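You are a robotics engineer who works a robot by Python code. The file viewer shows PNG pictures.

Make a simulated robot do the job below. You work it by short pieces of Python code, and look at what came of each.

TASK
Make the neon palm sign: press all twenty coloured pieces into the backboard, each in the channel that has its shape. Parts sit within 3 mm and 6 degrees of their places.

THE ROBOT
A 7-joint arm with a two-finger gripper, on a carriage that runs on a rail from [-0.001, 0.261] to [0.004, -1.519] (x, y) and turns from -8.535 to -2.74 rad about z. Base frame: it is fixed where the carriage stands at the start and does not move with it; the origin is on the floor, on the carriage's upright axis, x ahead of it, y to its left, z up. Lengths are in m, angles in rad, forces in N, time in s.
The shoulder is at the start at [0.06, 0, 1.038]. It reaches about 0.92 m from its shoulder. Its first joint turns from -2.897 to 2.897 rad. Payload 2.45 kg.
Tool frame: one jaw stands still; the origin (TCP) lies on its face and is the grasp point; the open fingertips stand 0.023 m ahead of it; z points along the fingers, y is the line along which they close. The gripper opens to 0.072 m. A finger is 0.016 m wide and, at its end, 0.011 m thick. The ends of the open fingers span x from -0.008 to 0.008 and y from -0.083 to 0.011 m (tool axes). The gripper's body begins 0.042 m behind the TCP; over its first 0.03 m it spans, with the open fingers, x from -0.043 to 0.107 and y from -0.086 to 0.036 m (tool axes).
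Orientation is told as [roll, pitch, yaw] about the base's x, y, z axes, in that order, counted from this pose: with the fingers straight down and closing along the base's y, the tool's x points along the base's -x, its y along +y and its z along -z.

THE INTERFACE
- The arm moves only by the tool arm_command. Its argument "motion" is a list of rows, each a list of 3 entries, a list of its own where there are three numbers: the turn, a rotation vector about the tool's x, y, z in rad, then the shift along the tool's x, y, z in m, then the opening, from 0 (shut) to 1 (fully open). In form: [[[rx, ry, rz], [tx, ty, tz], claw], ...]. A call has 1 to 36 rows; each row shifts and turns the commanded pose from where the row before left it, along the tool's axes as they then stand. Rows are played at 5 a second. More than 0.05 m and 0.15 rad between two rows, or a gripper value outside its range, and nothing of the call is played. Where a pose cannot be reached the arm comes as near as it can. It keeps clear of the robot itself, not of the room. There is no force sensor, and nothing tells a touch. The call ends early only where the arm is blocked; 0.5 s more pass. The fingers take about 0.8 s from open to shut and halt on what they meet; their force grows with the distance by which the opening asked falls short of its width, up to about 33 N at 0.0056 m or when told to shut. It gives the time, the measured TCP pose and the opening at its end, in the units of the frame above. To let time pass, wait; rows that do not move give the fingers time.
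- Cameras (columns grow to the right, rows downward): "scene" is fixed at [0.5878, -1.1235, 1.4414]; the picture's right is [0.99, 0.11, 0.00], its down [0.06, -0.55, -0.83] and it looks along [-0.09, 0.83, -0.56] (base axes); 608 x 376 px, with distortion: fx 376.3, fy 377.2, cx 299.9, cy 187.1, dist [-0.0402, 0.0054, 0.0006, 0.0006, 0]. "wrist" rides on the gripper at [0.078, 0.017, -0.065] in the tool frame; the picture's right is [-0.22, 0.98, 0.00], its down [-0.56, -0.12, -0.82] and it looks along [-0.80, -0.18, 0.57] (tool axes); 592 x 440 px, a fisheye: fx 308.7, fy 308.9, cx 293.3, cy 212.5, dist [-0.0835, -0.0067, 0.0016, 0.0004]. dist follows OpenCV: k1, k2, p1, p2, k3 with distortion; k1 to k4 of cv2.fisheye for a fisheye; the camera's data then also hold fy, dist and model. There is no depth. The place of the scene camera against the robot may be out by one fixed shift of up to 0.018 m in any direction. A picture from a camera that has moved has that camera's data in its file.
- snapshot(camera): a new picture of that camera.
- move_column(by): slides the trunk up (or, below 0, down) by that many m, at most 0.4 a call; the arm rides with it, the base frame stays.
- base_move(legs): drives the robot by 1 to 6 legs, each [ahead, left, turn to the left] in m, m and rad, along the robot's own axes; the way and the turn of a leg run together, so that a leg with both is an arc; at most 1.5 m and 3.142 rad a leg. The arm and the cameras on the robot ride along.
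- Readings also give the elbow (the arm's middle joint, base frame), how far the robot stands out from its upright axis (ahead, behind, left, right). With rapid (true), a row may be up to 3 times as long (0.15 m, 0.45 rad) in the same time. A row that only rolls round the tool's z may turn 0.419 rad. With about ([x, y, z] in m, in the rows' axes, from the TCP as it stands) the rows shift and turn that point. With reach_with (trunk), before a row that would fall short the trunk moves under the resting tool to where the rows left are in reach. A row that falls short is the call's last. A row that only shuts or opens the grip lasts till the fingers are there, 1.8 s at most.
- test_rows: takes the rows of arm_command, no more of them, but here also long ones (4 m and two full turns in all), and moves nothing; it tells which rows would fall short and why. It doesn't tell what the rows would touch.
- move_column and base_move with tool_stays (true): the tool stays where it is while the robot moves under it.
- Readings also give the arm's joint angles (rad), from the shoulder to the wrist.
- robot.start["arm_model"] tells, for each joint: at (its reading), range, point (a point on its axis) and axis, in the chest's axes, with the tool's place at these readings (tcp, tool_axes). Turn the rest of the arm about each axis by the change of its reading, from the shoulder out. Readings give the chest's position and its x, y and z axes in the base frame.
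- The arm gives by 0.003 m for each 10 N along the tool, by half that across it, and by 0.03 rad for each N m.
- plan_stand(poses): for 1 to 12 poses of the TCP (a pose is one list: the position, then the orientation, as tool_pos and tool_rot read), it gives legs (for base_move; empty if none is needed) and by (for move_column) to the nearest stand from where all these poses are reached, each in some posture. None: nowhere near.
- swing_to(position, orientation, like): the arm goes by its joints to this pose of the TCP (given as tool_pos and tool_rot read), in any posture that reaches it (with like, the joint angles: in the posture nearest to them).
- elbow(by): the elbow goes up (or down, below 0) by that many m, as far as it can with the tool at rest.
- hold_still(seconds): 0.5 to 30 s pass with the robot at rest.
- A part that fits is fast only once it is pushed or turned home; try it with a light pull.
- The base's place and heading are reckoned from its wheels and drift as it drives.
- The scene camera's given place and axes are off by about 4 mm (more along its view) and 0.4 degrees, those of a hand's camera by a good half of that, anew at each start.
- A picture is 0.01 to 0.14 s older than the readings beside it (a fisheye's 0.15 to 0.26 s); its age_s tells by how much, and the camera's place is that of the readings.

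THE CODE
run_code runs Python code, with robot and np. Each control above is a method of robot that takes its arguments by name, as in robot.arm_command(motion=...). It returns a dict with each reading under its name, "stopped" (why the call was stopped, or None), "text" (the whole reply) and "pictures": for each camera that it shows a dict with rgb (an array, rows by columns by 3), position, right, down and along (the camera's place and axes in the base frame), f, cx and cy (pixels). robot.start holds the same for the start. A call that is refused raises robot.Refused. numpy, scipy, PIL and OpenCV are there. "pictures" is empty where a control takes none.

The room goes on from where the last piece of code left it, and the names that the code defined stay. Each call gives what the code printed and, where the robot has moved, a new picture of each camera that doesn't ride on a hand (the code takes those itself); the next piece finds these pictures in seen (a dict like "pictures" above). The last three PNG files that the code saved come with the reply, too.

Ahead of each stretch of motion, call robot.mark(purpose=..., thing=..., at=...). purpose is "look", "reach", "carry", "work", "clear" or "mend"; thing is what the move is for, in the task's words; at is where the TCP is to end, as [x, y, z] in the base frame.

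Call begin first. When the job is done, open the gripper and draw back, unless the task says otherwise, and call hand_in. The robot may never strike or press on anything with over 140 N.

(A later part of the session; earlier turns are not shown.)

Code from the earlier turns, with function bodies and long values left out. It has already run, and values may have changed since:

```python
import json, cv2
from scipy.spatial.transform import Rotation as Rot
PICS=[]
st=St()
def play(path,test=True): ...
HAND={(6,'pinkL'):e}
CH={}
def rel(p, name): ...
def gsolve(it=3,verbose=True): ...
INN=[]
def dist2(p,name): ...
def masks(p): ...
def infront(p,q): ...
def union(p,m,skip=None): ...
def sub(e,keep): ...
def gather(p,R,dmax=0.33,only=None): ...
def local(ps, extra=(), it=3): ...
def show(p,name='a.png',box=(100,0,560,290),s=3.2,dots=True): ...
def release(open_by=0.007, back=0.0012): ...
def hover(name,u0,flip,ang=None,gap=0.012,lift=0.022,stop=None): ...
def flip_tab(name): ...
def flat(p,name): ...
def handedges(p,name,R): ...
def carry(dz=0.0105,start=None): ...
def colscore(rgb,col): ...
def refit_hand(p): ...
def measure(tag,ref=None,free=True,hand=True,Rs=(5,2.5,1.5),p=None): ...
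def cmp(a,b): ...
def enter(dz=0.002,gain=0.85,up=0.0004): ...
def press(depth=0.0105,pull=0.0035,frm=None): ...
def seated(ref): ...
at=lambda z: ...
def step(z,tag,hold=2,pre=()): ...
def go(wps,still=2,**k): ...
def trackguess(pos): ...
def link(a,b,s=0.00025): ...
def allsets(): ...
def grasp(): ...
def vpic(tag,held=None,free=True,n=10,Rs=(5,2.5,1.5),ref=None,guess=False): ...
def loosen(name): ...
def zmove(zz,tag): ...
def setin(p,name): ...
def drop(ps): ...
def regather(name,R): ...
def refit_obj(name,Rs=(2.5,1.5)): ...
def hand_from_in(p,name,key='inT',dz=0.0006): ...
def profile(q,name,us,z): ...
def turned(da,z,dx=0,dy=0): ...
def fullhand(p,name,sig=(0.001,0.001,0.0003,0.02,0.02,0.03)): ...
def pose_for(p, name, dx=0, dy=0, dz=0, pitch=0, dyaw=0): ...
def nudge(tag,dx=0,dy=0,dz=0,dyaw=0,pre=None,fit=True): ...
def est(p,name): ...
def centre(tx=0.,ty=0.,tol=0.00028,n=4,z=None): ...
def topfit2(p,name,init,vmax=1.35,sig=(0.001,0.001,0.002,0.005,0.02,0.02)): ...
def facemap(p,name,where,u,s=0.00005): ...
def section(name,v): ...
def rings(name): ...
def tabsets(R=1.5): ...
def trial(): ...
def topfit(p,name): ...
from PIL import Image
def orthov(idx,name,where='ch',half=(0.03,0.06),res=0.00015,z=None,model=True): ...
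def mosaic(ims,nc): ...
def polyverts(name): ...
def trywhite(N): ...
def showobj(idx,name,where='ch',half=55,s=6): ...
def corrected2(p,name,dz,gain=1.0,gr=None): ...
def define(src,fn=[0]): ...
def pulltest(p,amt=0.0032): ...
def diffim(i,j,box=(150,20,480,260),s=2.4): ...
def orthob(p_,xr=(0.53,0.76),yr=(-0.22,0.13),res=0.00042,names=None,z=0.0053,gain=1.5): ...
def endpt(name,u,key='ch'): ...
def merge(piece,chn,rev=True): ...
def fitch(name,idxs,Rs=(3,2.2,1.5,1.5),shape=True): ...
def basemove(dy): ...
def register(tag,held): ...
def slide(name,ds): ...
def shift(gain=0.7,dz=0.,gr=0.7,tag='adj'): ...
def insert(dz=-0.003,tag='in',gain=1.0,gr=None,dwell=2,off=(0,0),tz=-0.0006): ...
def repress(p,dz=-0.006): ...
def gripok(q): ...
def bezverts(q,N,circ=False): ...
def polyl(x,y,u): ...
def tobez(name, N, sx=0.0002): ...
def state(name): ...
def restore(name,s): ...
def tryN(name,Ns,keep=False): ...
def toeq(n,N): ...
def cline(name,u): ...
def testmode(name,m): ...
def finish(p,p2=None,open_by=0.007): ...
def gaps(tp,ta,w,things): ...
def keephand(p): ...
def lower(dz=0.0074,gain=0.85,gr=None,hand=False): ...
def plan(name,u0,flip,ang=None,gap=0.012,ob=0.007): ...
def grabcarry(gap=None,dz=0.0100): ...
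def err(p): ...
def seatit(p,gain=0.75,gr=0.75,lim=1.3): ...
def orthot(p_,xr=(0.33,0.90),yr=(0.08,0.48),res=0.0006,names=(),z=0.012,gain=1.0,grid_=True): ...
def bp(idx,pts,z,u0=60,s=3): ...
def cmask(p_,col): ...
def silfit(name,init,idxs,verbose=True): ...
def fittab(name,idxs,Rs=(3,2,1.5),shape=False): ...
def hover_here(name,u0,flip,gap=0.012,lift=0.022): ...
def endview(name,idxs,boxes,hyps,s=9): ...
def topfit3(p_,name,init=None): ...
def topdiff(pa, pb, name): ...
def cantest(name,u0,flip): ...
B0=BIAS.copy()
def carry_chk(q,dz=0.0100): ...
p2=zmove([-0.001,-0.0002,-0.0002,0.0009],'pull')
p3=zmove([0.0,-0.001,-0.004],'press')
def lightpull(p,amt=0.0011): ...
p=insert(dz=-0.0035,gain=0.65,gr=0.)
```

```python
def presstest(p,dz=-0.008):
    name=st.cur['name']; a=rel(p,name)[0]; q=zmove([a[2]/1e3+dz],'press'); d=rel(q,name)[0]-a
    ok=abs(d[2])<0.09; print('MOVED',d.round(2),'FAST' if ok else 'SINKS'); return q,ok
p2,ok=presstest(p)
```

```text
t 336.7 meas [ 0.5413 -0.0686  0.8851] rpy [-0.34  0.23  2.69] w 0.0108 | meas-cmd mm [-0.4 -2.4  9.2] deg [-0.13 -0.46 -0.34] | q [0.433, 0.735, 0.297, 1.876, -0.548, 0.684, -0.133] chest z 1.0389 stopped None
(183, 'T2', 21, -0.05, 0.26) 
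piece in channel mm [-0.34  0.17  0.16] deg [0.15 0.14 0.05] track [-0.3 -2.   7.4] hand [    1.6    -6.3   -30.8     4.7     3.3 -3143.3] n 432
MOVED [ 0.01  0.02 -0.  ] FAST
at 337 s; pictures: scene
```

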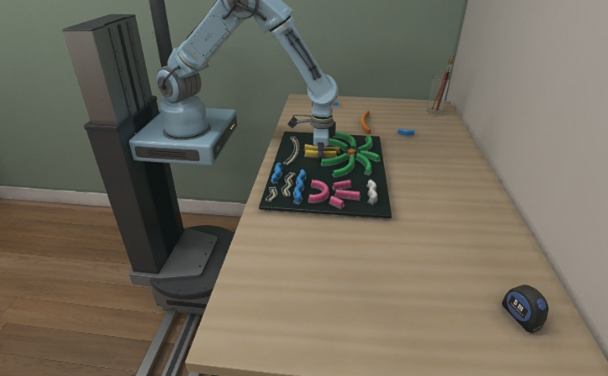

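```python
finish(p,open_by=0.007)
Image.fromarray(mosaic([diffim(77,80,(170,20,400,250),3.4),diffim(76,77,(170,20,400,250),3.4),diffim(178,182,(190,0,420,230),3.4),diffim(49,51,(190,0,420,230),3.4)],2)).save('a.png')
for i in (76,77,78,79,80,48,49,51,66,67,68): print(i,(toolpose(PICS[i])[1]*1e3).round(2),np.degrees(Rot.from_matrix(toolpose(PICS[i])[0]@toolpose(PICS[76 if i>70 else 48])[0].T).as_rotvec()).round(2))
```

```text
t 338.1 meas [ 0.5419 -0.0682  0.8989] rpy [-0.34  0.29  2.69] w 0.0187 | meas-cmd mm [ 0.2 -3.2  1. ] deg [-0.14 -0.4  -0.34] | q [0.44, 0.705, 0.309, 1.876, -0.541, 0.717, -0.154] chest z 1.0386 stopped None
76 [ 486.78 -289.9   884.06] [0. 0. 0.]
77 [ 485.51 -292.19  883.98] [ 0.02 -0.27 -0.08]
78 [ 485.66 -292.12  884.06] [-0.12  0.03 -0.13]
79 [ 485.91 -291.81  885.05] [-0.26  0.24 -0.16]
80 [ 486.76 -289.72  883.65] [ 0.01 -0.32 -0.11]
48 [ 492.1  -264.12  884.43] [0. 0. 0.]
49 [ 492.09 -264.14  884.39] [ 0.11 -0.06  0.  ]
51 [ 491.85 -263.93  884.04] [0.73 0.15 0.08]
66 [ 492.27 -265.32  884.31] [3.39 0.02 0.88]
67 [ 492.25 -265.26  884.07] [3.34 0.12 0.87]
68 [ 491.67 -265.44  883.03] [ 4.23 -0.87  1.07]
at 338 s; pictures: scene, a.png
```

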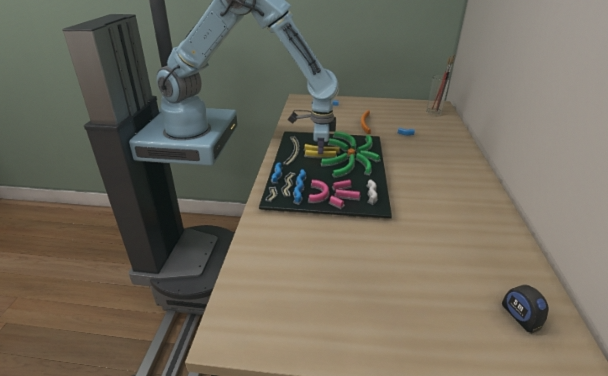

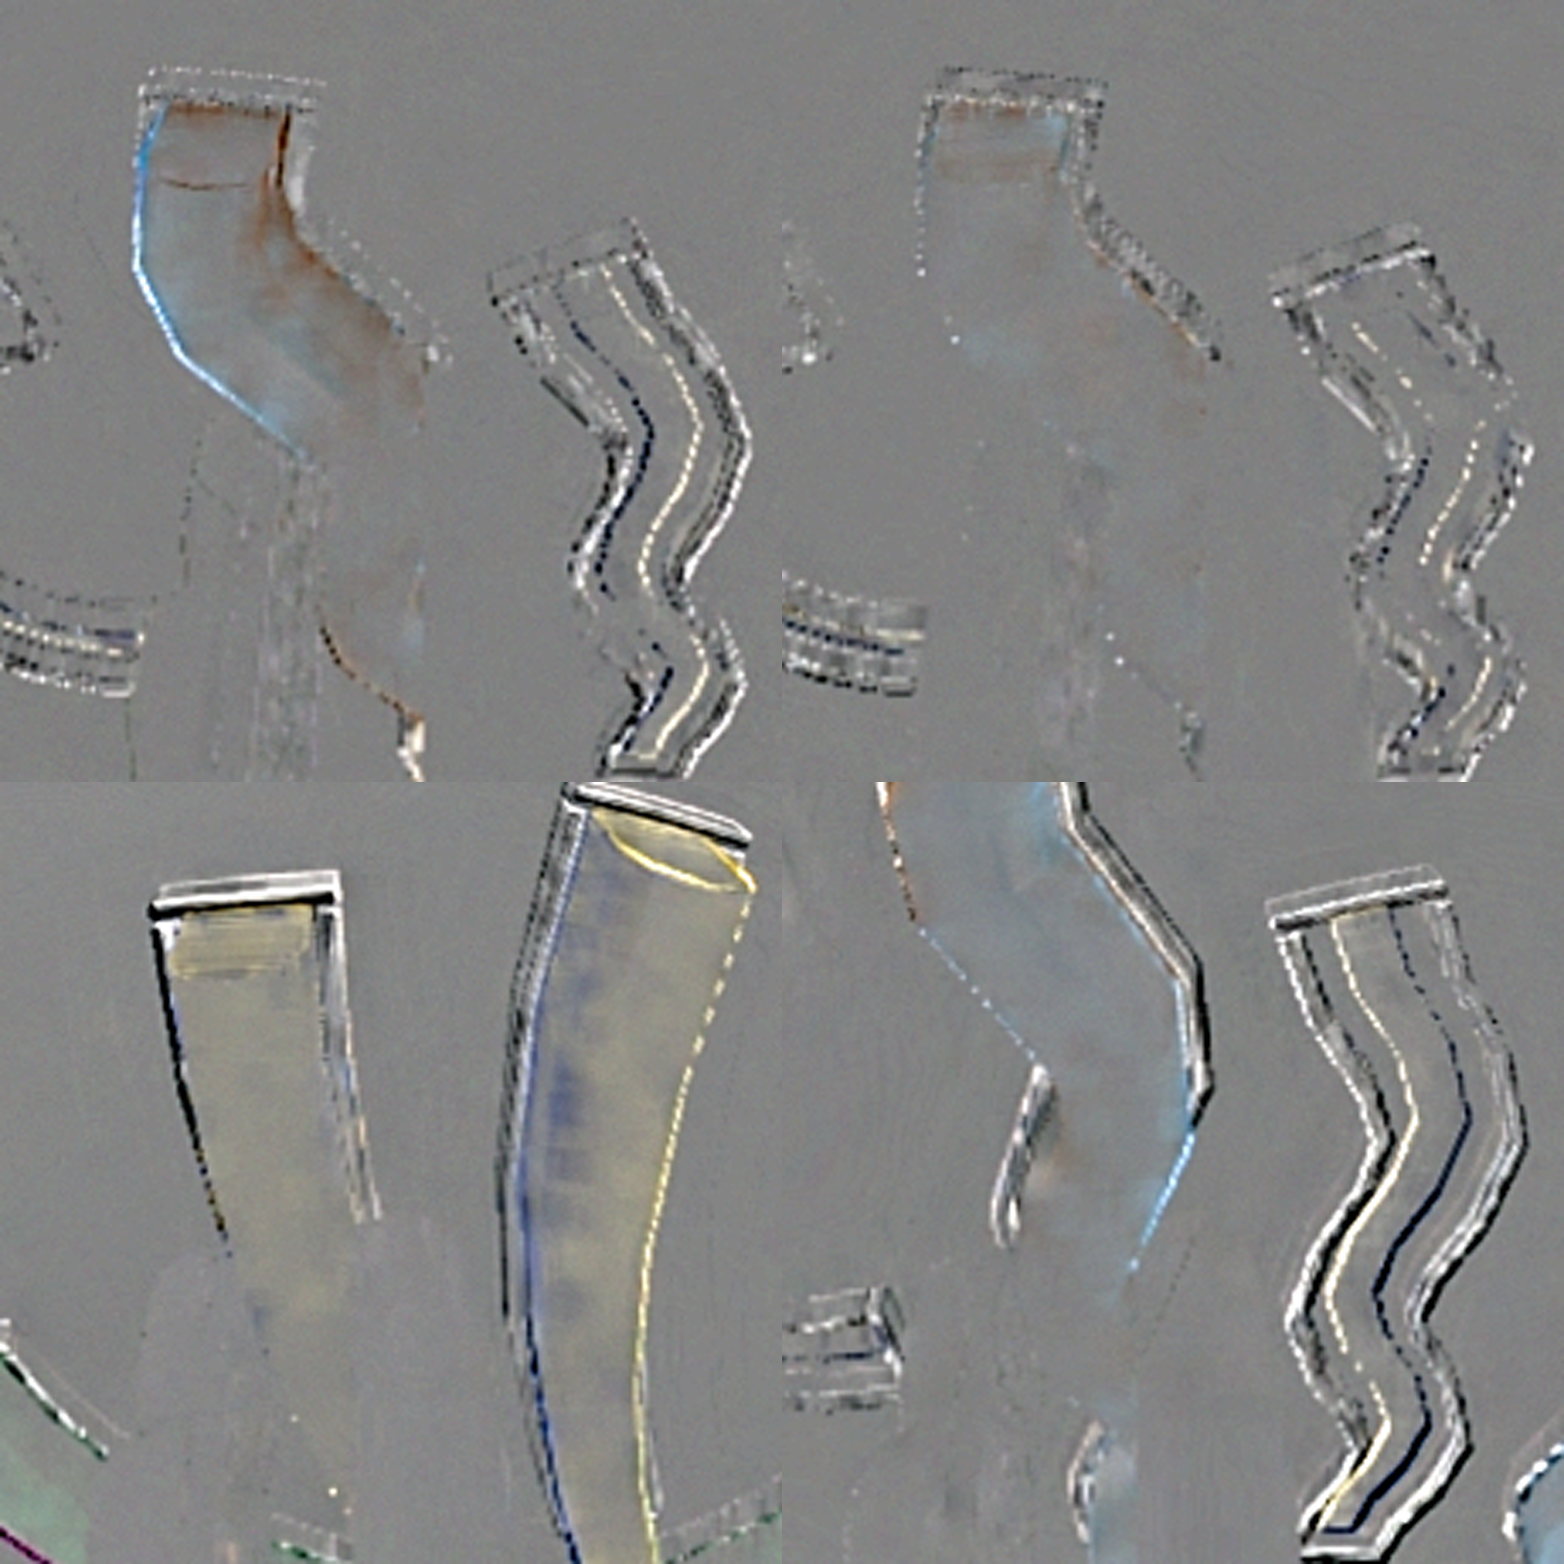

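```python
last={n:max(q['idx'] for q in PICS if q.get('held')==n) for n in INN}
def inedges(p_,n,R,key='in'):
    p_.setdefault('gm',gripmask(p_)); m=masks(p_)
    e=sub(piece_edges(p_,n,key,R,union(p_,m,n)),lambda e:(np.abs(e['g'][:,1])<1.35)&(np.abs(e['g'][:,2])==1))
    if e: e['wt']=0.3
    return e
def survey(names=None,dmax=0.24,extra=()):
    out={}
    for n in names or INN:
        idxs=[q['idx'] for q in PICS if q['idx']>last[n] and n in q.get('inn',()) and (any(k[0]==q['idx'] for k in CH) or q['idx'] in extra) and dist2(q,n)<dmax and infront(q,V['ch_'+n])]
        setp('inT_'+n,np.r_[0,0,0.001,0,0,0],[0.002,0.002,0.002,0.004,0.02,0.02 if KIND[n]!='dot' else 1e-9]); ss=[]
        for R in (2,1.5):
            ss=[e for e in (inedges(PICS[i],n,R,'inT') for i in idxs) if e]
            if ss: sd=solve(ss,['inT_'+n],3)
        if ss:
            k=V['inT_'+n]*1e3; L=slen(n)/2; out[n]=k
            print('%-6s xyz %s  roll/pitch/yaw mrad %s  ends z %.2f %.2f  ends y %.2f %.2f | views %d n %d rms %.2f'%(n,k[:3].round(2),k[3:].round(1),k[2]-L*k[4],k[2]+L*k[4],k[1]+L*k[5],k[1]-L*k[5],len(ss),sum(len(e['M']) for e in ss),np.concatenate([e['res']() for e in ss]).std()))
    return out
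for i in (163,164): gather(PICS[i],1.5)
gsolve(2); S1=survey()
```

```text
it 0 n 77965 mad 0.144
it 1 n 77965 mad 0.143
pinkL  xyz [-0.01  0.07  0.92]  roll/pitch/yaw mrad [3.  0.1 2.4]  ends z 0.91 0.92  ends y 0.15 -0.01 | views 31 n 1421 rms 0.24
pinkS  xyz [ 0.   -0.03  0.95]  roll/pitch/yaw mrad [ 0.  -4.4 -2.3]  ends z 1.02 0.87  ends y -0.07 0.01 | views 23 n 694 rms 0.25
blueM  xyz [-0.07 -0.03  0.86]  roll/pitch/yaw mrad [ 3.1  0.4 -3.4]  ends z 0.84 0.88  ends y -0.18 0.12 | views 14 n 527 rms 0.28
blueL  xyz [0.16 0.1  0.4 ]  roll/pitch/yaw mrad [0.3 1.3 1. ]  ends z 0.30 0.50  ends y 0.18 0.03 | views 12 n 477 rms 0.37
white  xyz [-0.13 -0.06  0.99]  roll/pitch/yaw mrad [-1.1  0.1  1.7]  ends z 0.98 0.99  ends y 0.02 -0.14 | views 16 n 573 rms 0.25
pinkM  xyz [-0.12 -0.22  0.75]  roll/pitch/yaw mrad [-0.5 -2.4 -0.9]  ends z 0.80 0.69  ends y -0.24 -0.20 | views 12 n 390 rms 0.29
dot    xyz [-0.17 -0.06  1.41]  roll/pitch/yaw mrad [ 0.4 13.5  0. ]  ends z 1.26 1.55  ends y -0.06 -0.06 | views 12 n 277 rms 0.20
F5     xyz [-0.02 -0.13  1.08]  roll/pitch/yaw mrad [-1.8  0.8  1. ]  ends z 1.03 1.12  ends y -0.08 -0.19 | views 9 n 493 rms 0.26
F6     xyz [ 0.2  -0.38  0.81]  roll/pitch/yaw mrad [-2.7 -7.   3. ]  ends z 1.31 0.32  ends y -0.17 -0.59 | views 11 n 395 rms 0.31
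F3     xyz [-0.13 -0.04  1.06]  roll/pitch/yaw mrad [-0.4  2.3  2.8]  ends z 0.94 1.17  ends y 0.10 -0.18 | views 9 n 351 rms 0.32
F1     xyz [-0.04  0.06  0.95]  roll/pitch/yaw mrad [ 1.1  1.4 -9.3]  ends z 0.89 1.01  ends y -0.36 0.47 | views 16 n 496 rms 0.24
F7     xyz [-0.08 -0.2   0.85]  roll/pitch/yaw mrad [-0.2  0.4 -2.1]  ends z 0.84 0.87  ends y -0.28 -0.12 | views 10 n 222 rms 0.15
F4     xyz [0.06 0.01 1.03]  roll/pitch/yaw mrad [-0.  -0.9  0.5]  ends z 1.05 1.00  ends y 0.03 -0.00 | views 2 n 13 rms 0.15
F2     xyz [0.22 1.09 0.41]  roll/pitch/yaw mrad [-0.4 -0.9  1.4]  ends z 0.47 0.35  ends y 1.19 1.00 | views 7 n 173 rms 0.16
sun    xyz [0.73 0.42 0.29]  roll/pitch/yaw mrad [-1.6 -3.1  2.9]  ends z 0.48 0.09  ends y 0.60 0.23 | views 2 n 149 rms 0.28
T1     xyz [0.32 0.09 1.39]  roll/pitch/yaw mrad [ 0.1 -7.1  7. ]  ends z 1.79 0.99  ends y 0.49 -0.30 | views 4 n 181 rms 0.28
at 338 s; pictures: none, as the robot has not moved
```

```python
def fitin(n,idxs,sig=(0.002,0.002,0.002,0.004,0.02,0.02),tag=''):
    setp('inT_'+n,np.r_[0,0,0.0008,0,0,0],sig); ss=[]
    for R in (2,1.5):
        ss=[e for e in (inedges(PICS[i],n,R,'inT') for i in idxs if infront(PICS[i],V['ch_'+n])) if e]
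        sd=solve(ss,['inT_'+n],3)
    k=V['inT_'+n]*1e3; print(n,tag,k.round(2),'sd',(sd['inT_'+n]*1e3).round(2),[(e['view'],len(e['M']),round(float(e['res']().mean()),2),round(float(e['res']().std()),2)) for e in ss]); return ss
av=[q['idx'] for q in PICS if q['idx']>80 and any(k[0]==q['idx'] for k in CH) and dist2(q,'blueL')<0.3 and infront(q,V['ch_blueL'])]; print(av)
tight=(0.0002,0.0002,0.002,0.003,0.004,0.004)
fitin('blueL',[i for i in av if i<163],tight,'before the top press'); fitin('blueL',[163,164],tight,'top press')
fitin('blueL',[159,160,161],tight,'from the sun'); fitin('blueM',[159,160,161],tight,'from the sun'); fitin('blueM',[163,164],tight,'top press')
fitin('blueL',[41,42,44],tight,'loose, first time'); fitin('blueL',[74,75],tight,'74/75'); fitin('blueM',[74,75,76],tight,'74/75')
for i in (76,77,80): fitin('blueL',[i],tight,str(i))
```

```text
[83, 84, 85, 90, 91, 92, 97, 98, 101, 117, 118, 159, 160, 161, 163, 164, 167, 168, 171, 174, 175, 181, 182]
blueL before the top press [-0.02  0.19  0.44 -1.05 -0.93  2.57] sd [0.08 0.08 0.07 2.78 1.21 1.22] [(83, 15, 0.01, 0.19), (84, 15, -0.04, 0.24), (85, 13, 0.02, 0.26), (117, 9, 0.32, 0.3), (159, 86, 0.02, 0.21), (160, 87, 0.02, 0.19), (161, 84, -0.06, 0.24)]
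blueL top press [ 0.07  0.03  1.37  0.06 -1.71 -2.09] sd [0.14 0.13 0.29 2.94 3.51 2.07] [(163, 50, 0.04, 0.24), (164, 50, 0.06, 0.25)]
blueL from the sun [ 0.03  0.12  0.37 -1.15 -1.34  2.89] sd [0.12 0.14 0.13 2.79 1.7  1.71] [(159, 86, 0.02, 0.21), (160, 86, 0.01, 0.19), (161, 84, -0.06, 0.24)]
blueM from the sun [-0.13 -0.04  0.82  0.15 -0.7  -1.03] sd [0.14 0.19 0.22 3.   3.92 3.84] [(159, 9, -0.01, 0.12), (160, 8, 0.07, 0.12), (161, 8, 0.21, 0.33)]
blueM top press [-0.09 -0.16  0.9   1.   -0.   -1.3 ] sd [0.12 0.16 0.17 2.9  2.73 3.12] [(163, 53, 0.01, 0.21), (164, 54, 0.04, 0.21)]
blueL loose, first time [ 0.24  0.31  0.72 -0.44 -4.39 -4.25] sd [0.11 0.16 0.14 2.86 2.21 2.37] [(41, 68, -0.01, 0.18), (42, 50, 1.19, 0.98), (44, 68, -0.01, 0.17)]
blueL 74/75 [-0.08  0.05  1.45  0.39 -2.19 -0.47] sd [0.16 0.12 0.21 2.94 2.76 1.66] [(74, 53, 0.32, 0.49), (75, 40, -0.27, 0.62)]
blueM 74/75 [ 0.    0.01  0.87  0.09 -0.66 -2.65] sd [0.19 0.09 0.13 2.95 2.54 1.95] [(74, 34, -0.01, 0.25), (75, 36, -0.03, 0.2), (76, 36, 0.04, 0.17)]
blueL 76 [ 0.    0.05  0.88  0.12 -1.56  2.49] sd [0.17 0.17 0.25 2.98 3.09 2.4 ] [(76, 30, -0.03, 0.37)]
blueL 77 [ 0.12  0.08 -1.13 -0.23  2.14  1.44] sd [0.18 0.17 0.25 2.98 3.22 2.42] [(77, 28, 0.04, 0.57)]
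blueL 80 [ 0.04  0.11  0.68 -0.03 -2.63  5.31] sd [0.17 0.17 0.24 2.98 3.02 2.39] [(80, 31, -0.03, 0.36)]
at 338 s; pictures: none, as the robot has not moved
```

```python
def levels(names=None,dmax=0.27,after=None):
    for n in names or INN:
        l0=max(q['idx'] for q in PICS if q.get('held')==n) if after is None else after
        idxs=[q['idx'] for q in PICS if q['idx']>l0 and n in q.get('inn',()) and any(k[0]==q['idx'] for k in CH) and dist2(q,n)<dmax and infront(q,V['ch_'+n])]
        setp('inT_'+n,np.r_[0,0,0.0007,0,0,0],[0.00008,0.00008,0.002,0.001,0.001,0.001 if KIND[n]!='dot' else 1e-9]); ss=[]
        for R in (2,1.5):
            ss=[e for e in (inedges(PICS[i],n,R,'inT') for i in idxs) if e]
            if ss: sd=solve(ss,['inT_'+n],3)
        if not ss: print(n,'no views'); continue
        k=V['inT_'+n].copy(); per=[]
        for e in ss:
            if len(e['M'])<12: continue
            V['inT_'+n]=k.copy(); r=e['res'](); V['inT_'+n][2]+=1e-4; J=(e['res']()-r)/0.1; V['inT_'+n]=k.copy(); per.append((e['view'],round(float(k[2]*1e3-(J*r).sum()/(J*J).sum()),1)))
        print('%-6s z %.2f +- %.2f  xy %s'%(n,k[2]*1e3,sd['inT_'+n][2]*1e3,(k[:2]*1e3).round(2)),per[-9:])
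levels()
```

```text
pinkL  z 0.91 +- 0.02  xy [-0.01  0.03] [(97, 0.9), (98, 0.9), (101, 0.9), (102, 0.9), (159, 1.0), (160, 1.0), (161, 1.0), (163, 1.0), (164, 1.0)]
pinkS  z 0.95 +- 0.03  xy [-0.02 -0.03] [(98, 0.9), (101, 0.9), (111, 0.9), (112, 0.6), (159, 1.1), (160, 1.0), (161, 1.1), (163, 1.0), (164, 1.0)]
blueM  z 0.89 +- 0.04  xy [-0.04 -0.05] [(47, 0.8), (56, 0.9), (73, 0.8), (74, 0.8), (75, 0.8), (76, 0.8), (80, 0.9), (163, 1.0), (164, 1.0)]
blueL  z 0.41 +- 0.04  xy [0.09 0.1 ] [(160, 0.4), (161, 0.4), (163, 1.2), (164, 1.2), (167, 0.6), (174, 0.6), (175, 0.5), (181, 0.6), (182, 0.6)]
white  z 0.95 +- 0.03  xy [-0.11 -0.02] [(132, 0.8), (133, 0.8), (136, 0.8), (152, 0.9), (153, 0.9), (156, 1.0), (159, 1.0), (160, 1.0), (161, 1.0)]
pinkM  z 0.79 +- 0.04  xy [-0.14 -0.16] [(136, 0.9), (152, 0.8), (153, 0.7), (156, 0.7), (159, 0.7), (160, 0.7), (161, 0.7), (163, 0.8), (164, 0.9)]
dot    z 1.43 +- 0.05  xy [-0.01 -0.05] [(125, 1.5), (126, 1.5), (129, 1.5), (146, 1.4), (147, 1.4), (148, 1.4)]
F5     z 1.04 +- 0.04  xy [-0.05 -0.12] [(147, 1.1), (148, 1.0), (167, 1.0), (168, 0.9), (171, 0.9), (174, 1.1), (175, 1.1), (181, 1.1), (182, 0.9)]
F6     z 0.92 +- 0.04  xy [ 0.09 -0.2 ] [(141, 1.0), (142, 1.0), (167, 1.0), (168, 1.0), (171, 1.0), (174, 0.9), (175, 0.9), (181, 0.9), (182, 0.8)]
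F3     z 1.04 +- 0.05  xy [-0.04 -0.04] [(132, 1.0), (133, 1.0), (136, 1.1), (146, 1.1), (147, 1.1), (148, 1.2), (152, 1.1), (153, 1.1), (156, 1.1)]
F1     z 0.94 +- 0.03  xy [-0.14  0.03] [(153, 1.0), (156, 1.0), (167, 1.0), (168, 1.0), (171, 1.0), (174, 0.9), (175, 0.8), (181, 0.9), (182, 0.8)]
F7     z 0.94 +- 0.06  xy [-0.01 -0.08] [(153, 0.9), (156, 0.6), (167, 1.0), (168, 1.0), (171, 1.0), (174, 0.9), (175, 0.9), (181, 0.9), (182, 0.9)]
F4     z 0.94 +- 0.13  xy [-0.  0.] []
F2     z 0.87 +- 0.06  xy [-0.09  0.05] [(167, 0.8), (168, 0.8), (171, 0.7), (174, 1.0), (175, 1.0), (181, 1.0), (182, 0.9)]
sun    z 1.00 +- 0.08  xy [0.07 0.02] [(163, 1.0), (164, 1.0)]
T1     z 0.72 +- 0.11  xy [-0.01 -0.04] [(174, 0.7), (175, 0.7), (181, 0.7), (182, 0.8)]
T2 no views
at 338 s; pictures: none, as the robot has not moved
```

```python
refit_obj('isl',(1.5,)); print(V['sh_isl'].round(4),V['tab_isl'],V['ch_isl'])
plan('isl',1/8,True)
p=hover('isl',1/8,True); show(p,box=(60,0,560,290),s=3)
```

```text
[ 0.1915 -0.4958  0.0011  0.0053 -0.0004  0.      0.    ] [0.6845 0.2356 1.5491] [ 0.4624 -0.0444 -1.5606]
isl grasp [0.6913 0.247  0.8696] -95 w 11.7 {} | place [ 0.4559 -0.056   0.8832] 87 {('T1', 'moving'): np.float64(11.3), ('T2', 'moving'): np.float64(9.6)}
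t 342.4 meas [0.6917 0.2455 0.8931] rpy [  0.34  -0.06 -95.  ] w 0.0226 | meas-cmd mm [-1.2 -3.6  1.6] deg [-0.09 -0.34 -0.17] | q [-0.379, 1.031, -0.129, 1.103, -0.197, 1.182, 1.567] chest z 1.0392 stopped None
(184, 'isl', 59, 0.06, 0.36) (184, 'blueS', 69, -0.06, 0.32) 
tool - grasp [-1.0158  2.8715 22.9799] yaw -0.31 track [ 1.3966 -1.3394  1.0715]
at 342 s; pictures: scene, a.png
```

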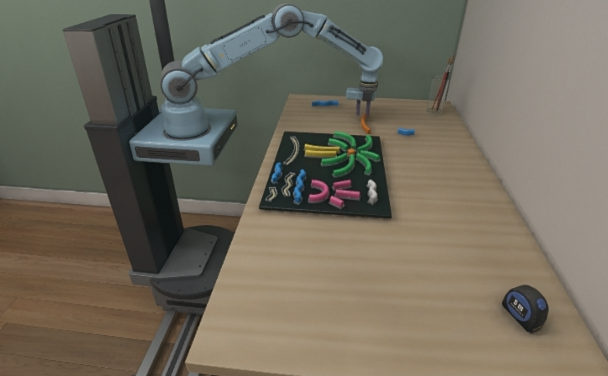

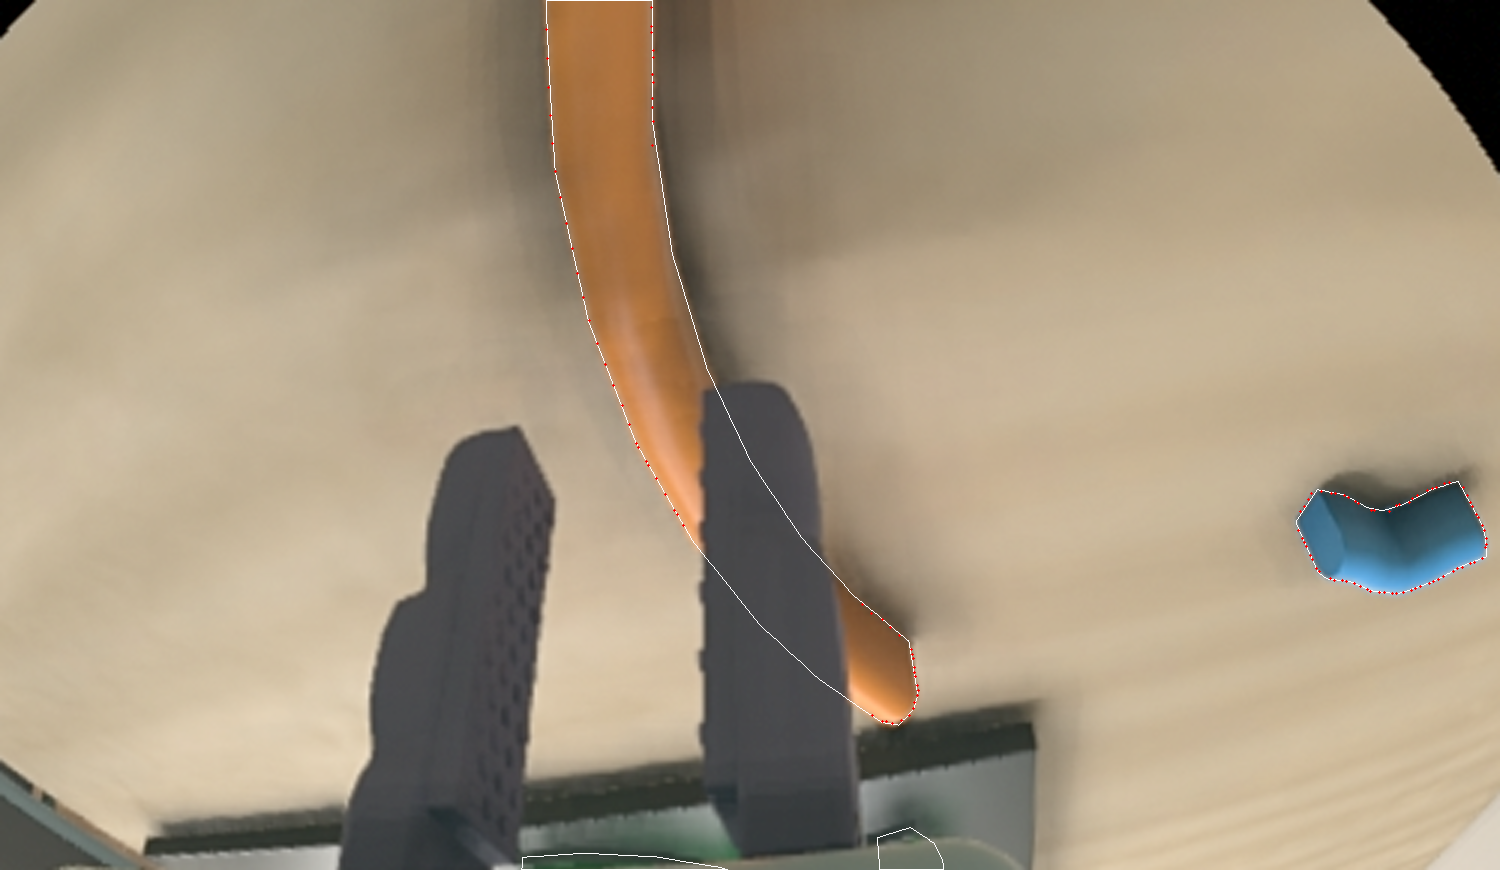

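```python
BIAS=np.array([0.001,-0.002,-0.0005]); q=grasp(); BIAS=B0
def noslip(q,name,u0):
    c,t=cline(name,np.array([u0])); X=np.r_[c[0],0.012]
    def res():
        R,tt=toolpose(q); h=V['hand_'+name]; Xw=R@F@(rv(h[3:])@X+h[:3])+tt; qq=V['tab_'+name]; X0=place2(X[None],qq,V['ztab'][0])[0]
        return np.array([(Xw-X0)@(rz(qq[2])@np.r_[t[0],0])*1e3])
    return dict(view=q['idx'],name='noslip',deps=['hand_'+name,'tab_'+name]+vdeps(q)[:2],sig=0.15,res=res)
e=noslip(q,'isl',1/8); print('slip before',e['res']()); HAND[(q['idx'],'noslip')]=e
sd=local([st.cur['ph'],q]); print('slip',e['res'](),V['hand_isl']*1e3,sd['hand_isl']*1e3); st.cur['h0']=V['hand_isl'].copy()
show(q,box=(60,0,560,290),s=3);
```

```text
t 344.2 meas [0.6919 0.2464 0.8699] rpy [  0.06  -0.23 -94.71] w 0.0109 | meas-cmd mm [ 1.1 -2.1  1.3] deg [-0.27 -0.36 -0.2 ] | q [-0.377, 1.066, -0.126, 1.105, -0.185, 1.147, 1.573] chest z 1.0392 stopped None
(185, 'blueS', 72, 0.02, 0.31) (185, 'flat', 4, 0.0, 0.01) (185, 'isl', 62, 0.02, 0.38) (185, 'link', 6, 0.57, 1.86) 
hand [   12.6052    -6.0946   -30.9436    -4.3859    -1.2658 -3084.2023] sd [0.4841 0.0733 0.2405 2.4439 4.4793 1.5059] planned [   11.9626    -6.329    -31.         0.         0.     -3079.1759]
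slip before [-0.3643]
slip [-0.0224] [   12.3763    -6.0753   -30.8905    -4.2308    -1.9769 -3084.8126] [0.3524 0.0678 0.2207 2.4316 4.3163 1.226 ]
at 344 s; pictures: scene, a.png
```

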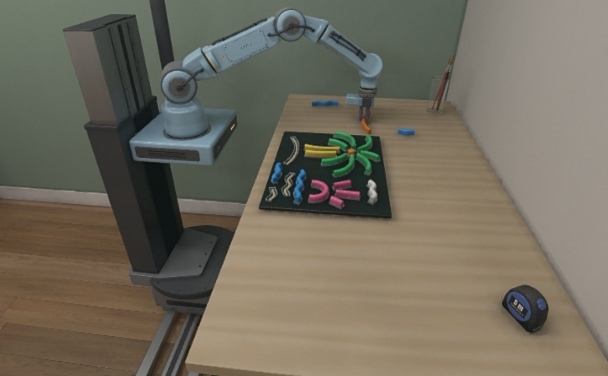

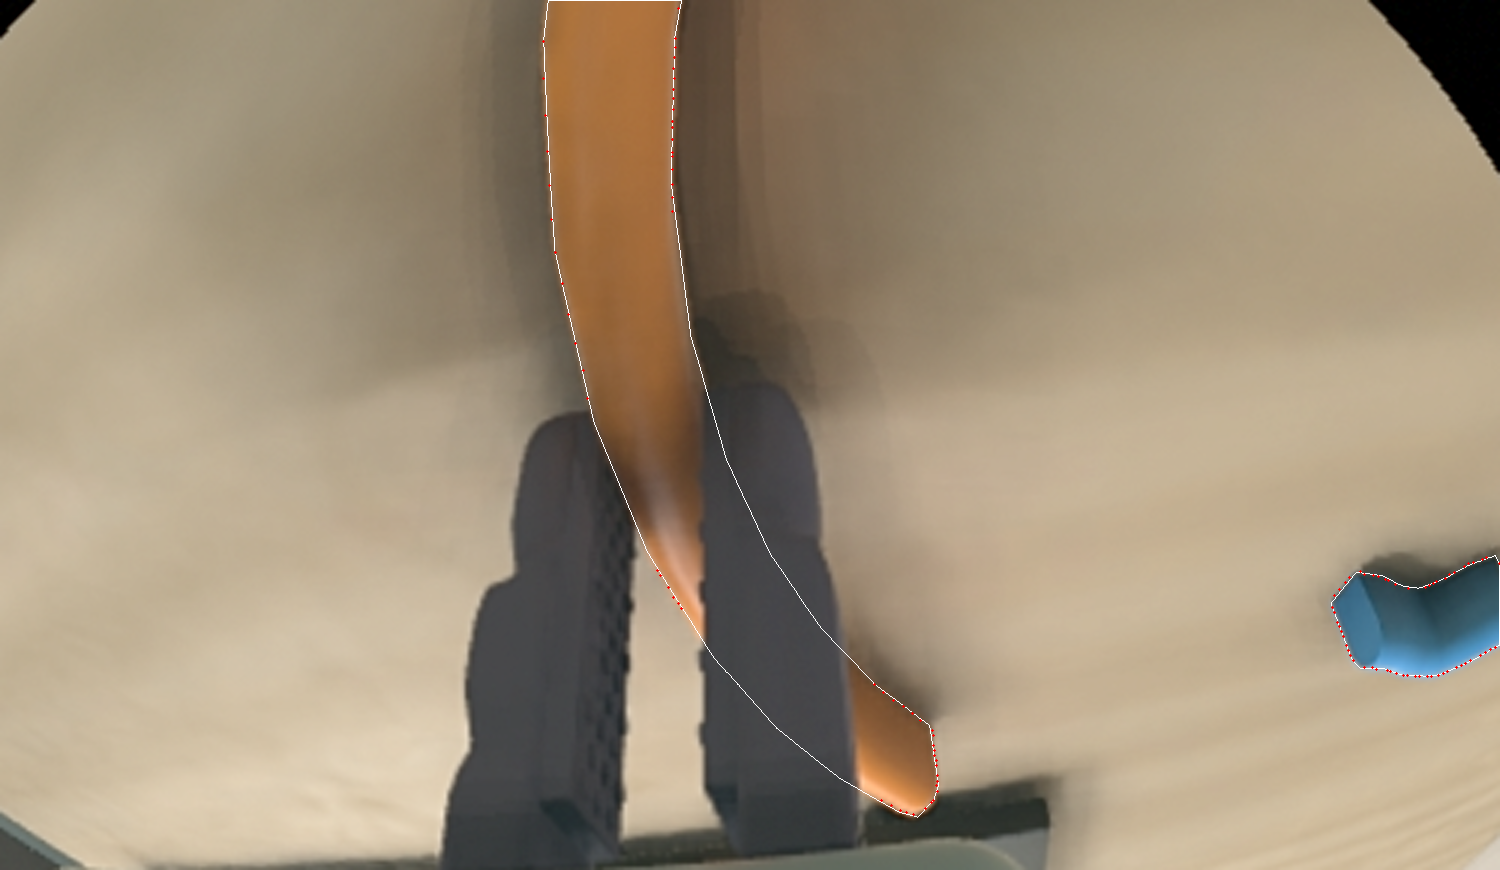

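```python
p=carry_chk(q,0.0105)
```

```text
t 350.9 meas [ 0.4562 -0.0579  0.8929] rpy [-0.4  -0.11 87.15] w 0.0109 | meas-cmd mm [-0.4 -4.  -1. ] deg [-0.06 -0.48 -0.19] | q [0.705, 0.649, 0.592, 2.183, -0.902, 0.592, -1.218] chest z 1.0384 stopped None
in-hand change [ 0.   0.  -0.  -1.6 -0.4  1.4]
(186, 'isl', 25, -0.08, 0.11) (186, 'isl', 69, 0.05, 0.33) 
piece in channel mm [ 0.96  0.82 10.22] deg [ 0.61 -0.1  -0.01] track [-0.3 -3.6 -0.7] hand [   12.4    -6.    -30.9    -5.9    -2.4 -3083.4] n 418
with the first in-hand pose [array([ 0.98,  0.88, 10.24]), array([ 0.6 , -0.03, -0.09])]
at 351 s; pictures: scene, a.png
```

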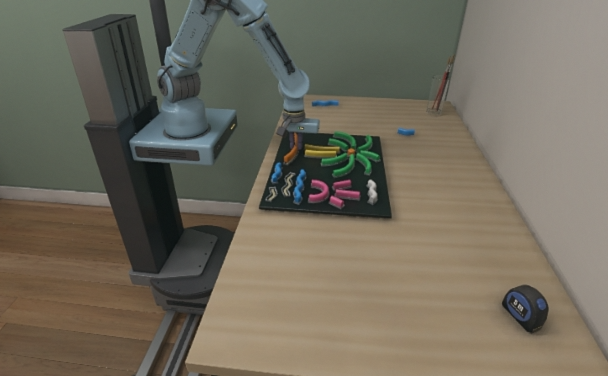

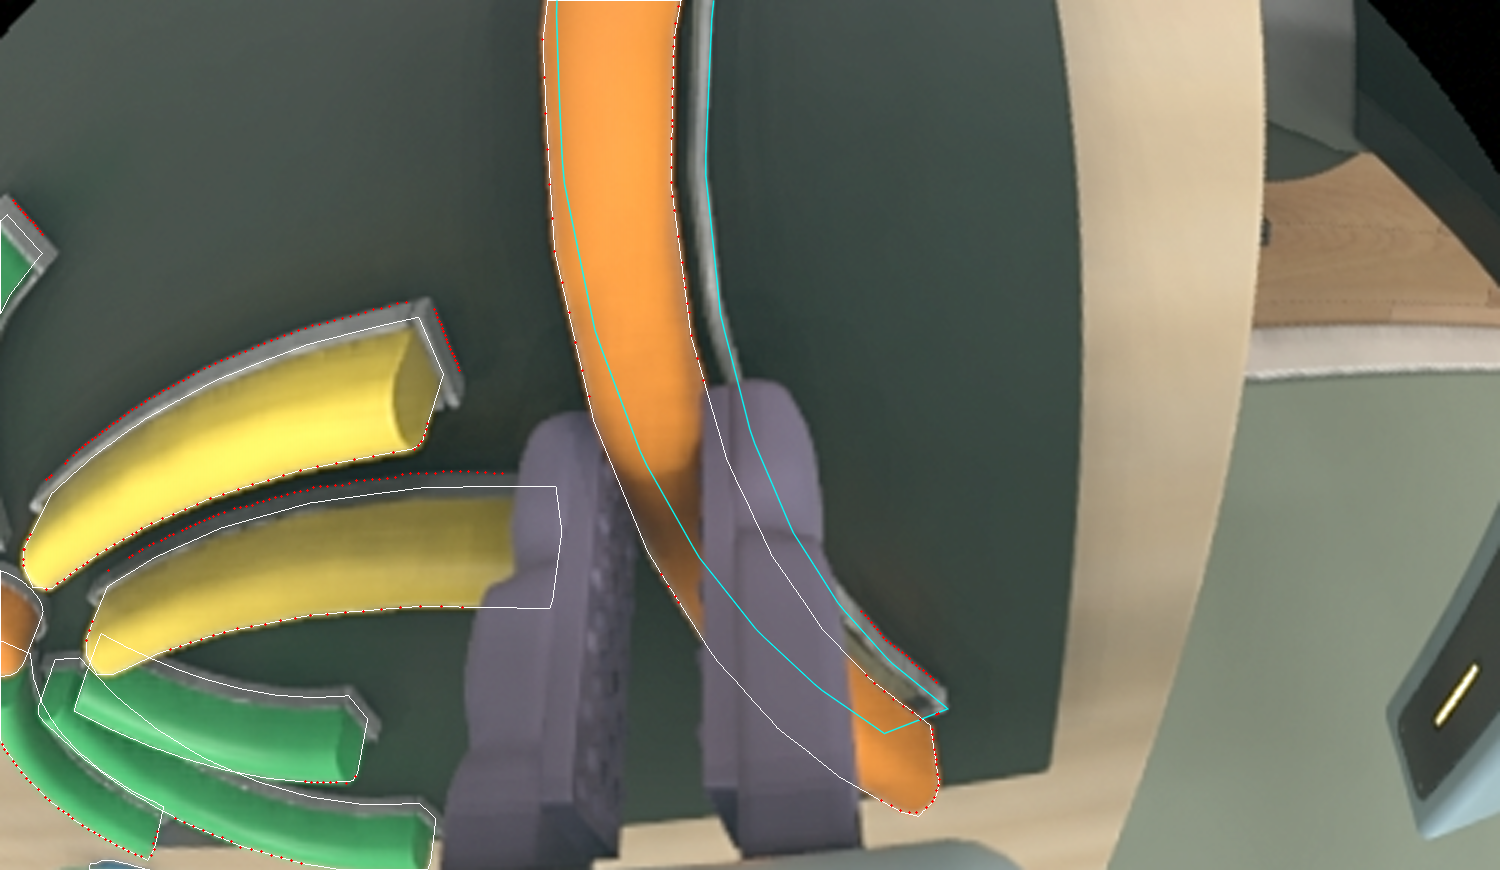

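```python
sd=local([p],it=1); print({k:(v*1e3).round(2) for k,v in sd.items() if k in ('v%d'%p['idx'],'ch_isl','hand_isl','sh_isl')})
def wallprofile(p_,name,us,side,z=None):
    # brightness across the wall's top, by lateral place (mm from the centre line)
    lat=np.arange(3,12,0.1); out=[]; g=p_['rgb'].astype(np.float32).min(2)
    for u in us:
        uu=u+np.linspace(-0.03,0.03,9); prof=0
        for x in uu:
            X=place2(sweep(name,np.full(len(lat),x),side*lat/1e3,np.full(len(lat),V['cs'][3])),V['ch_'+name],V['zb'][0]); uv=pw(p_,X).astype(np.float32)
            prof=prof+cv2.remap(g,uv[None,:,0],uv[None,:,1],cv2.INTER_CUBIC)[0]/9
        k=(lat>6.5); i=np.argmax(np.where(k,prof,0)); bg=prof[lat>10.3].mean(); half=(prof[i]+bg)/2; j=i+np.argmax(prof[i:]<half)
        out.append((round(float(u),2),round(float(lat[i]),2),round(float(np.interp(half,[prof[j],prof[j-1]],[lat[j],lat[j-1]])),2)))
    return out
print('isl',wallprofile(p,'isl',(0.7,0.6,0.5,0.4,0.3),-1))
print('F1',wallprofile(PICS[132],'F1',(0.7,0.5,0.3),-1)); print('T1',wallprofile(PICS[167],'T1',(0.8,0.6,0.4,0.2),-1)); print('F5',wallprofile(PICS[113],'F5',(-0.8,-0.6,-0.4,-0.2),1)); print('T2',wallprofile(PICS[174],'T2',(0.8,0.6,0.4),-1))
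print('F6 free',wallprofile(PICS[113],'F6',(-0.8,-0.6,-0.4),1),'blueX free',wallprofile(PICS[163],'blueX',(-0.8,-0.6,-0.4),1))
```

```text
{'sh_isl': array([0.1 , 3.47, 1.17, 5.95, 1.84, 0.  , 0.  ]), 'ch_isl': array([0.03, 0.08, 0.59]), 'hand_isl': array([0.28, 0.05, 0.11, 3.14, 2.78, 1.04]), 'v186': array([0.12, 0.13, 0.18, 1.06, 0.83, 0.85])}
isl [(0.7, 7.9, 8.46), (0.6, 7.9, 8.47), (0.5, 8.0, 8.64), (0.4, 8.1, 8.69), (0.3, 7.9, 8.68)]
F1 [(0.7, 8.1, 8.59), (0.5, 6.7, 8.54), (0.3, 7.8, 8.78)]
T1 [(0.8, 8.1, 8.49), (0.6, 6.9, 8.44), (0.4, 8.3, 8.7), (0.2, 8.6, 9.16)]
F5 [(-0.8, 8.1, 8.55), (-0.6, 7.9, 8.57), (-0.4, 7.9, 8.6), (-0.2, 8.1, 8.68)]
T2 [(0.8, 7.2, 8.87), (0.6, 7.2, 8.64), (0.4, 7.2, 7.82)]
F6 free [(-0.8, 8.0, 8.59), (-0.6, 8.0, 8.58), (-0.4, 8.0, 8.82)] blueX free [(-0.8, 8.0, 8.5), (-0.6, 7.9, 8.57), (-0.4, 7.9, 8.59)]
at 351 s; pictures: none, as the robot has not moved
```

```python
p=lower(0.0076,0.72,0.6)
```

```text
t 351.8 meas [ 0.4563 -0.0561  0.8917] rpy [ 0.11  0.06 87.26] w 0.0109 | meas-cmd mm [ 0.1 -2.9  0.3] deg [-0.26 -0.32 -0.08] | q [0.696, 0.656, 0.588, 2.18, -0.904, 0.6, -1.218] chest z 1.0384 stopped None
(187, 'isl', 26, 0.01, 0.15) 
piece in channel mm [0.09 0.69 7.92] deg [ 0.08 -0.15 -0.02] track [ 0.2 -3.3 -0.4] hand [   12.4    -6.    -30.9    -5.9    -2.4 -3083.4] n 358
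at 352 s; pictures: scene
```

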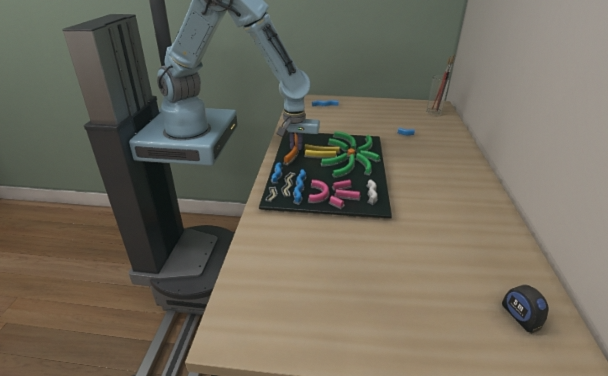

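```python
def seatit(p,gain=0.75,gr=0.75,lim=1.3):
    n=st.cur['name']; e,r=err(p)
    if e>lim or r>0.7: print('NOT CENTRED',e,r); return p,False
    p=insert(dz=-0.0035,gain=gain,gr=gr if r>0.15 else 0.); topfit(p,n)
    if rel(p,n)[0][2]>2.0: show(p,box=(60,0,560,290),s=3); print('NOT DOWN'); return p,False
    p2=lightpull(p); d=rel(p2,n)[0]-rel(p,n)[0]
    if d[2]<0.35: print('HELD'); return p2,True
    print('ROSE'); return p2,False
p,ok=seatit(p)
```

```text
t 353.3 meas [ 0.4555 -0.0561  0.8838] rpy [ 0.06 -0.11 87.26] w 0.0109 | meas-cmd mm [-0.2 -2.9  3.7] deg [-0.1  -0.39 -0.08] | q [0.686, 0.668, 0.571, 2.182, -0.915, 0.578, -1.199] chest z 1.0386 stopped None
(188, 'isl', 18, -0.09, 0.11) 
piece in channel mm [-0.29  0.05  0.91] deg [ 0.17 -0.02 -0.01] track [ 0.  -3.   3.8] hand [   12.4    -6.    -30.9    -5.9    -2.4 -3083.4] n 305
188 in_isl [-0.45  0.09  0.84  3.51 -2.93 -0.09] sd [0.8 0.2 0.6 4.9 5.6 2.5] n 30 res 0.04 0.23
        +end z 1.1 -end z 0.6  +end y 0.08 -end y 0.10
t 354.2 meas [ 0.4555 -0.056   0.8838] rpy [ 0.06 -0.06 87.26] w 0.0109 | meas-cmd mm [-0.2 -2.8 -1.9] deg [-0.15 -0.38 -0.08] | q [0.686, 0.667, 0.571, 2.185, -0.915, 0.578, -1.197] chest z 1.0383 stopped None
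(189, 'isl', 17, -0.1, 0.11) 
piece in channel mm [-0.28 -0.    0.95] deg [ 0.17 -0.09 -0.03] track [-0.  -3.  -1.7] hand [   12.4    -6.    -30.9    -5.9    -2.4 -3083.4] n 308
MOVED [ 0.01 -0.05  0.04]
HELD
at 354 s; pictures: scene
```

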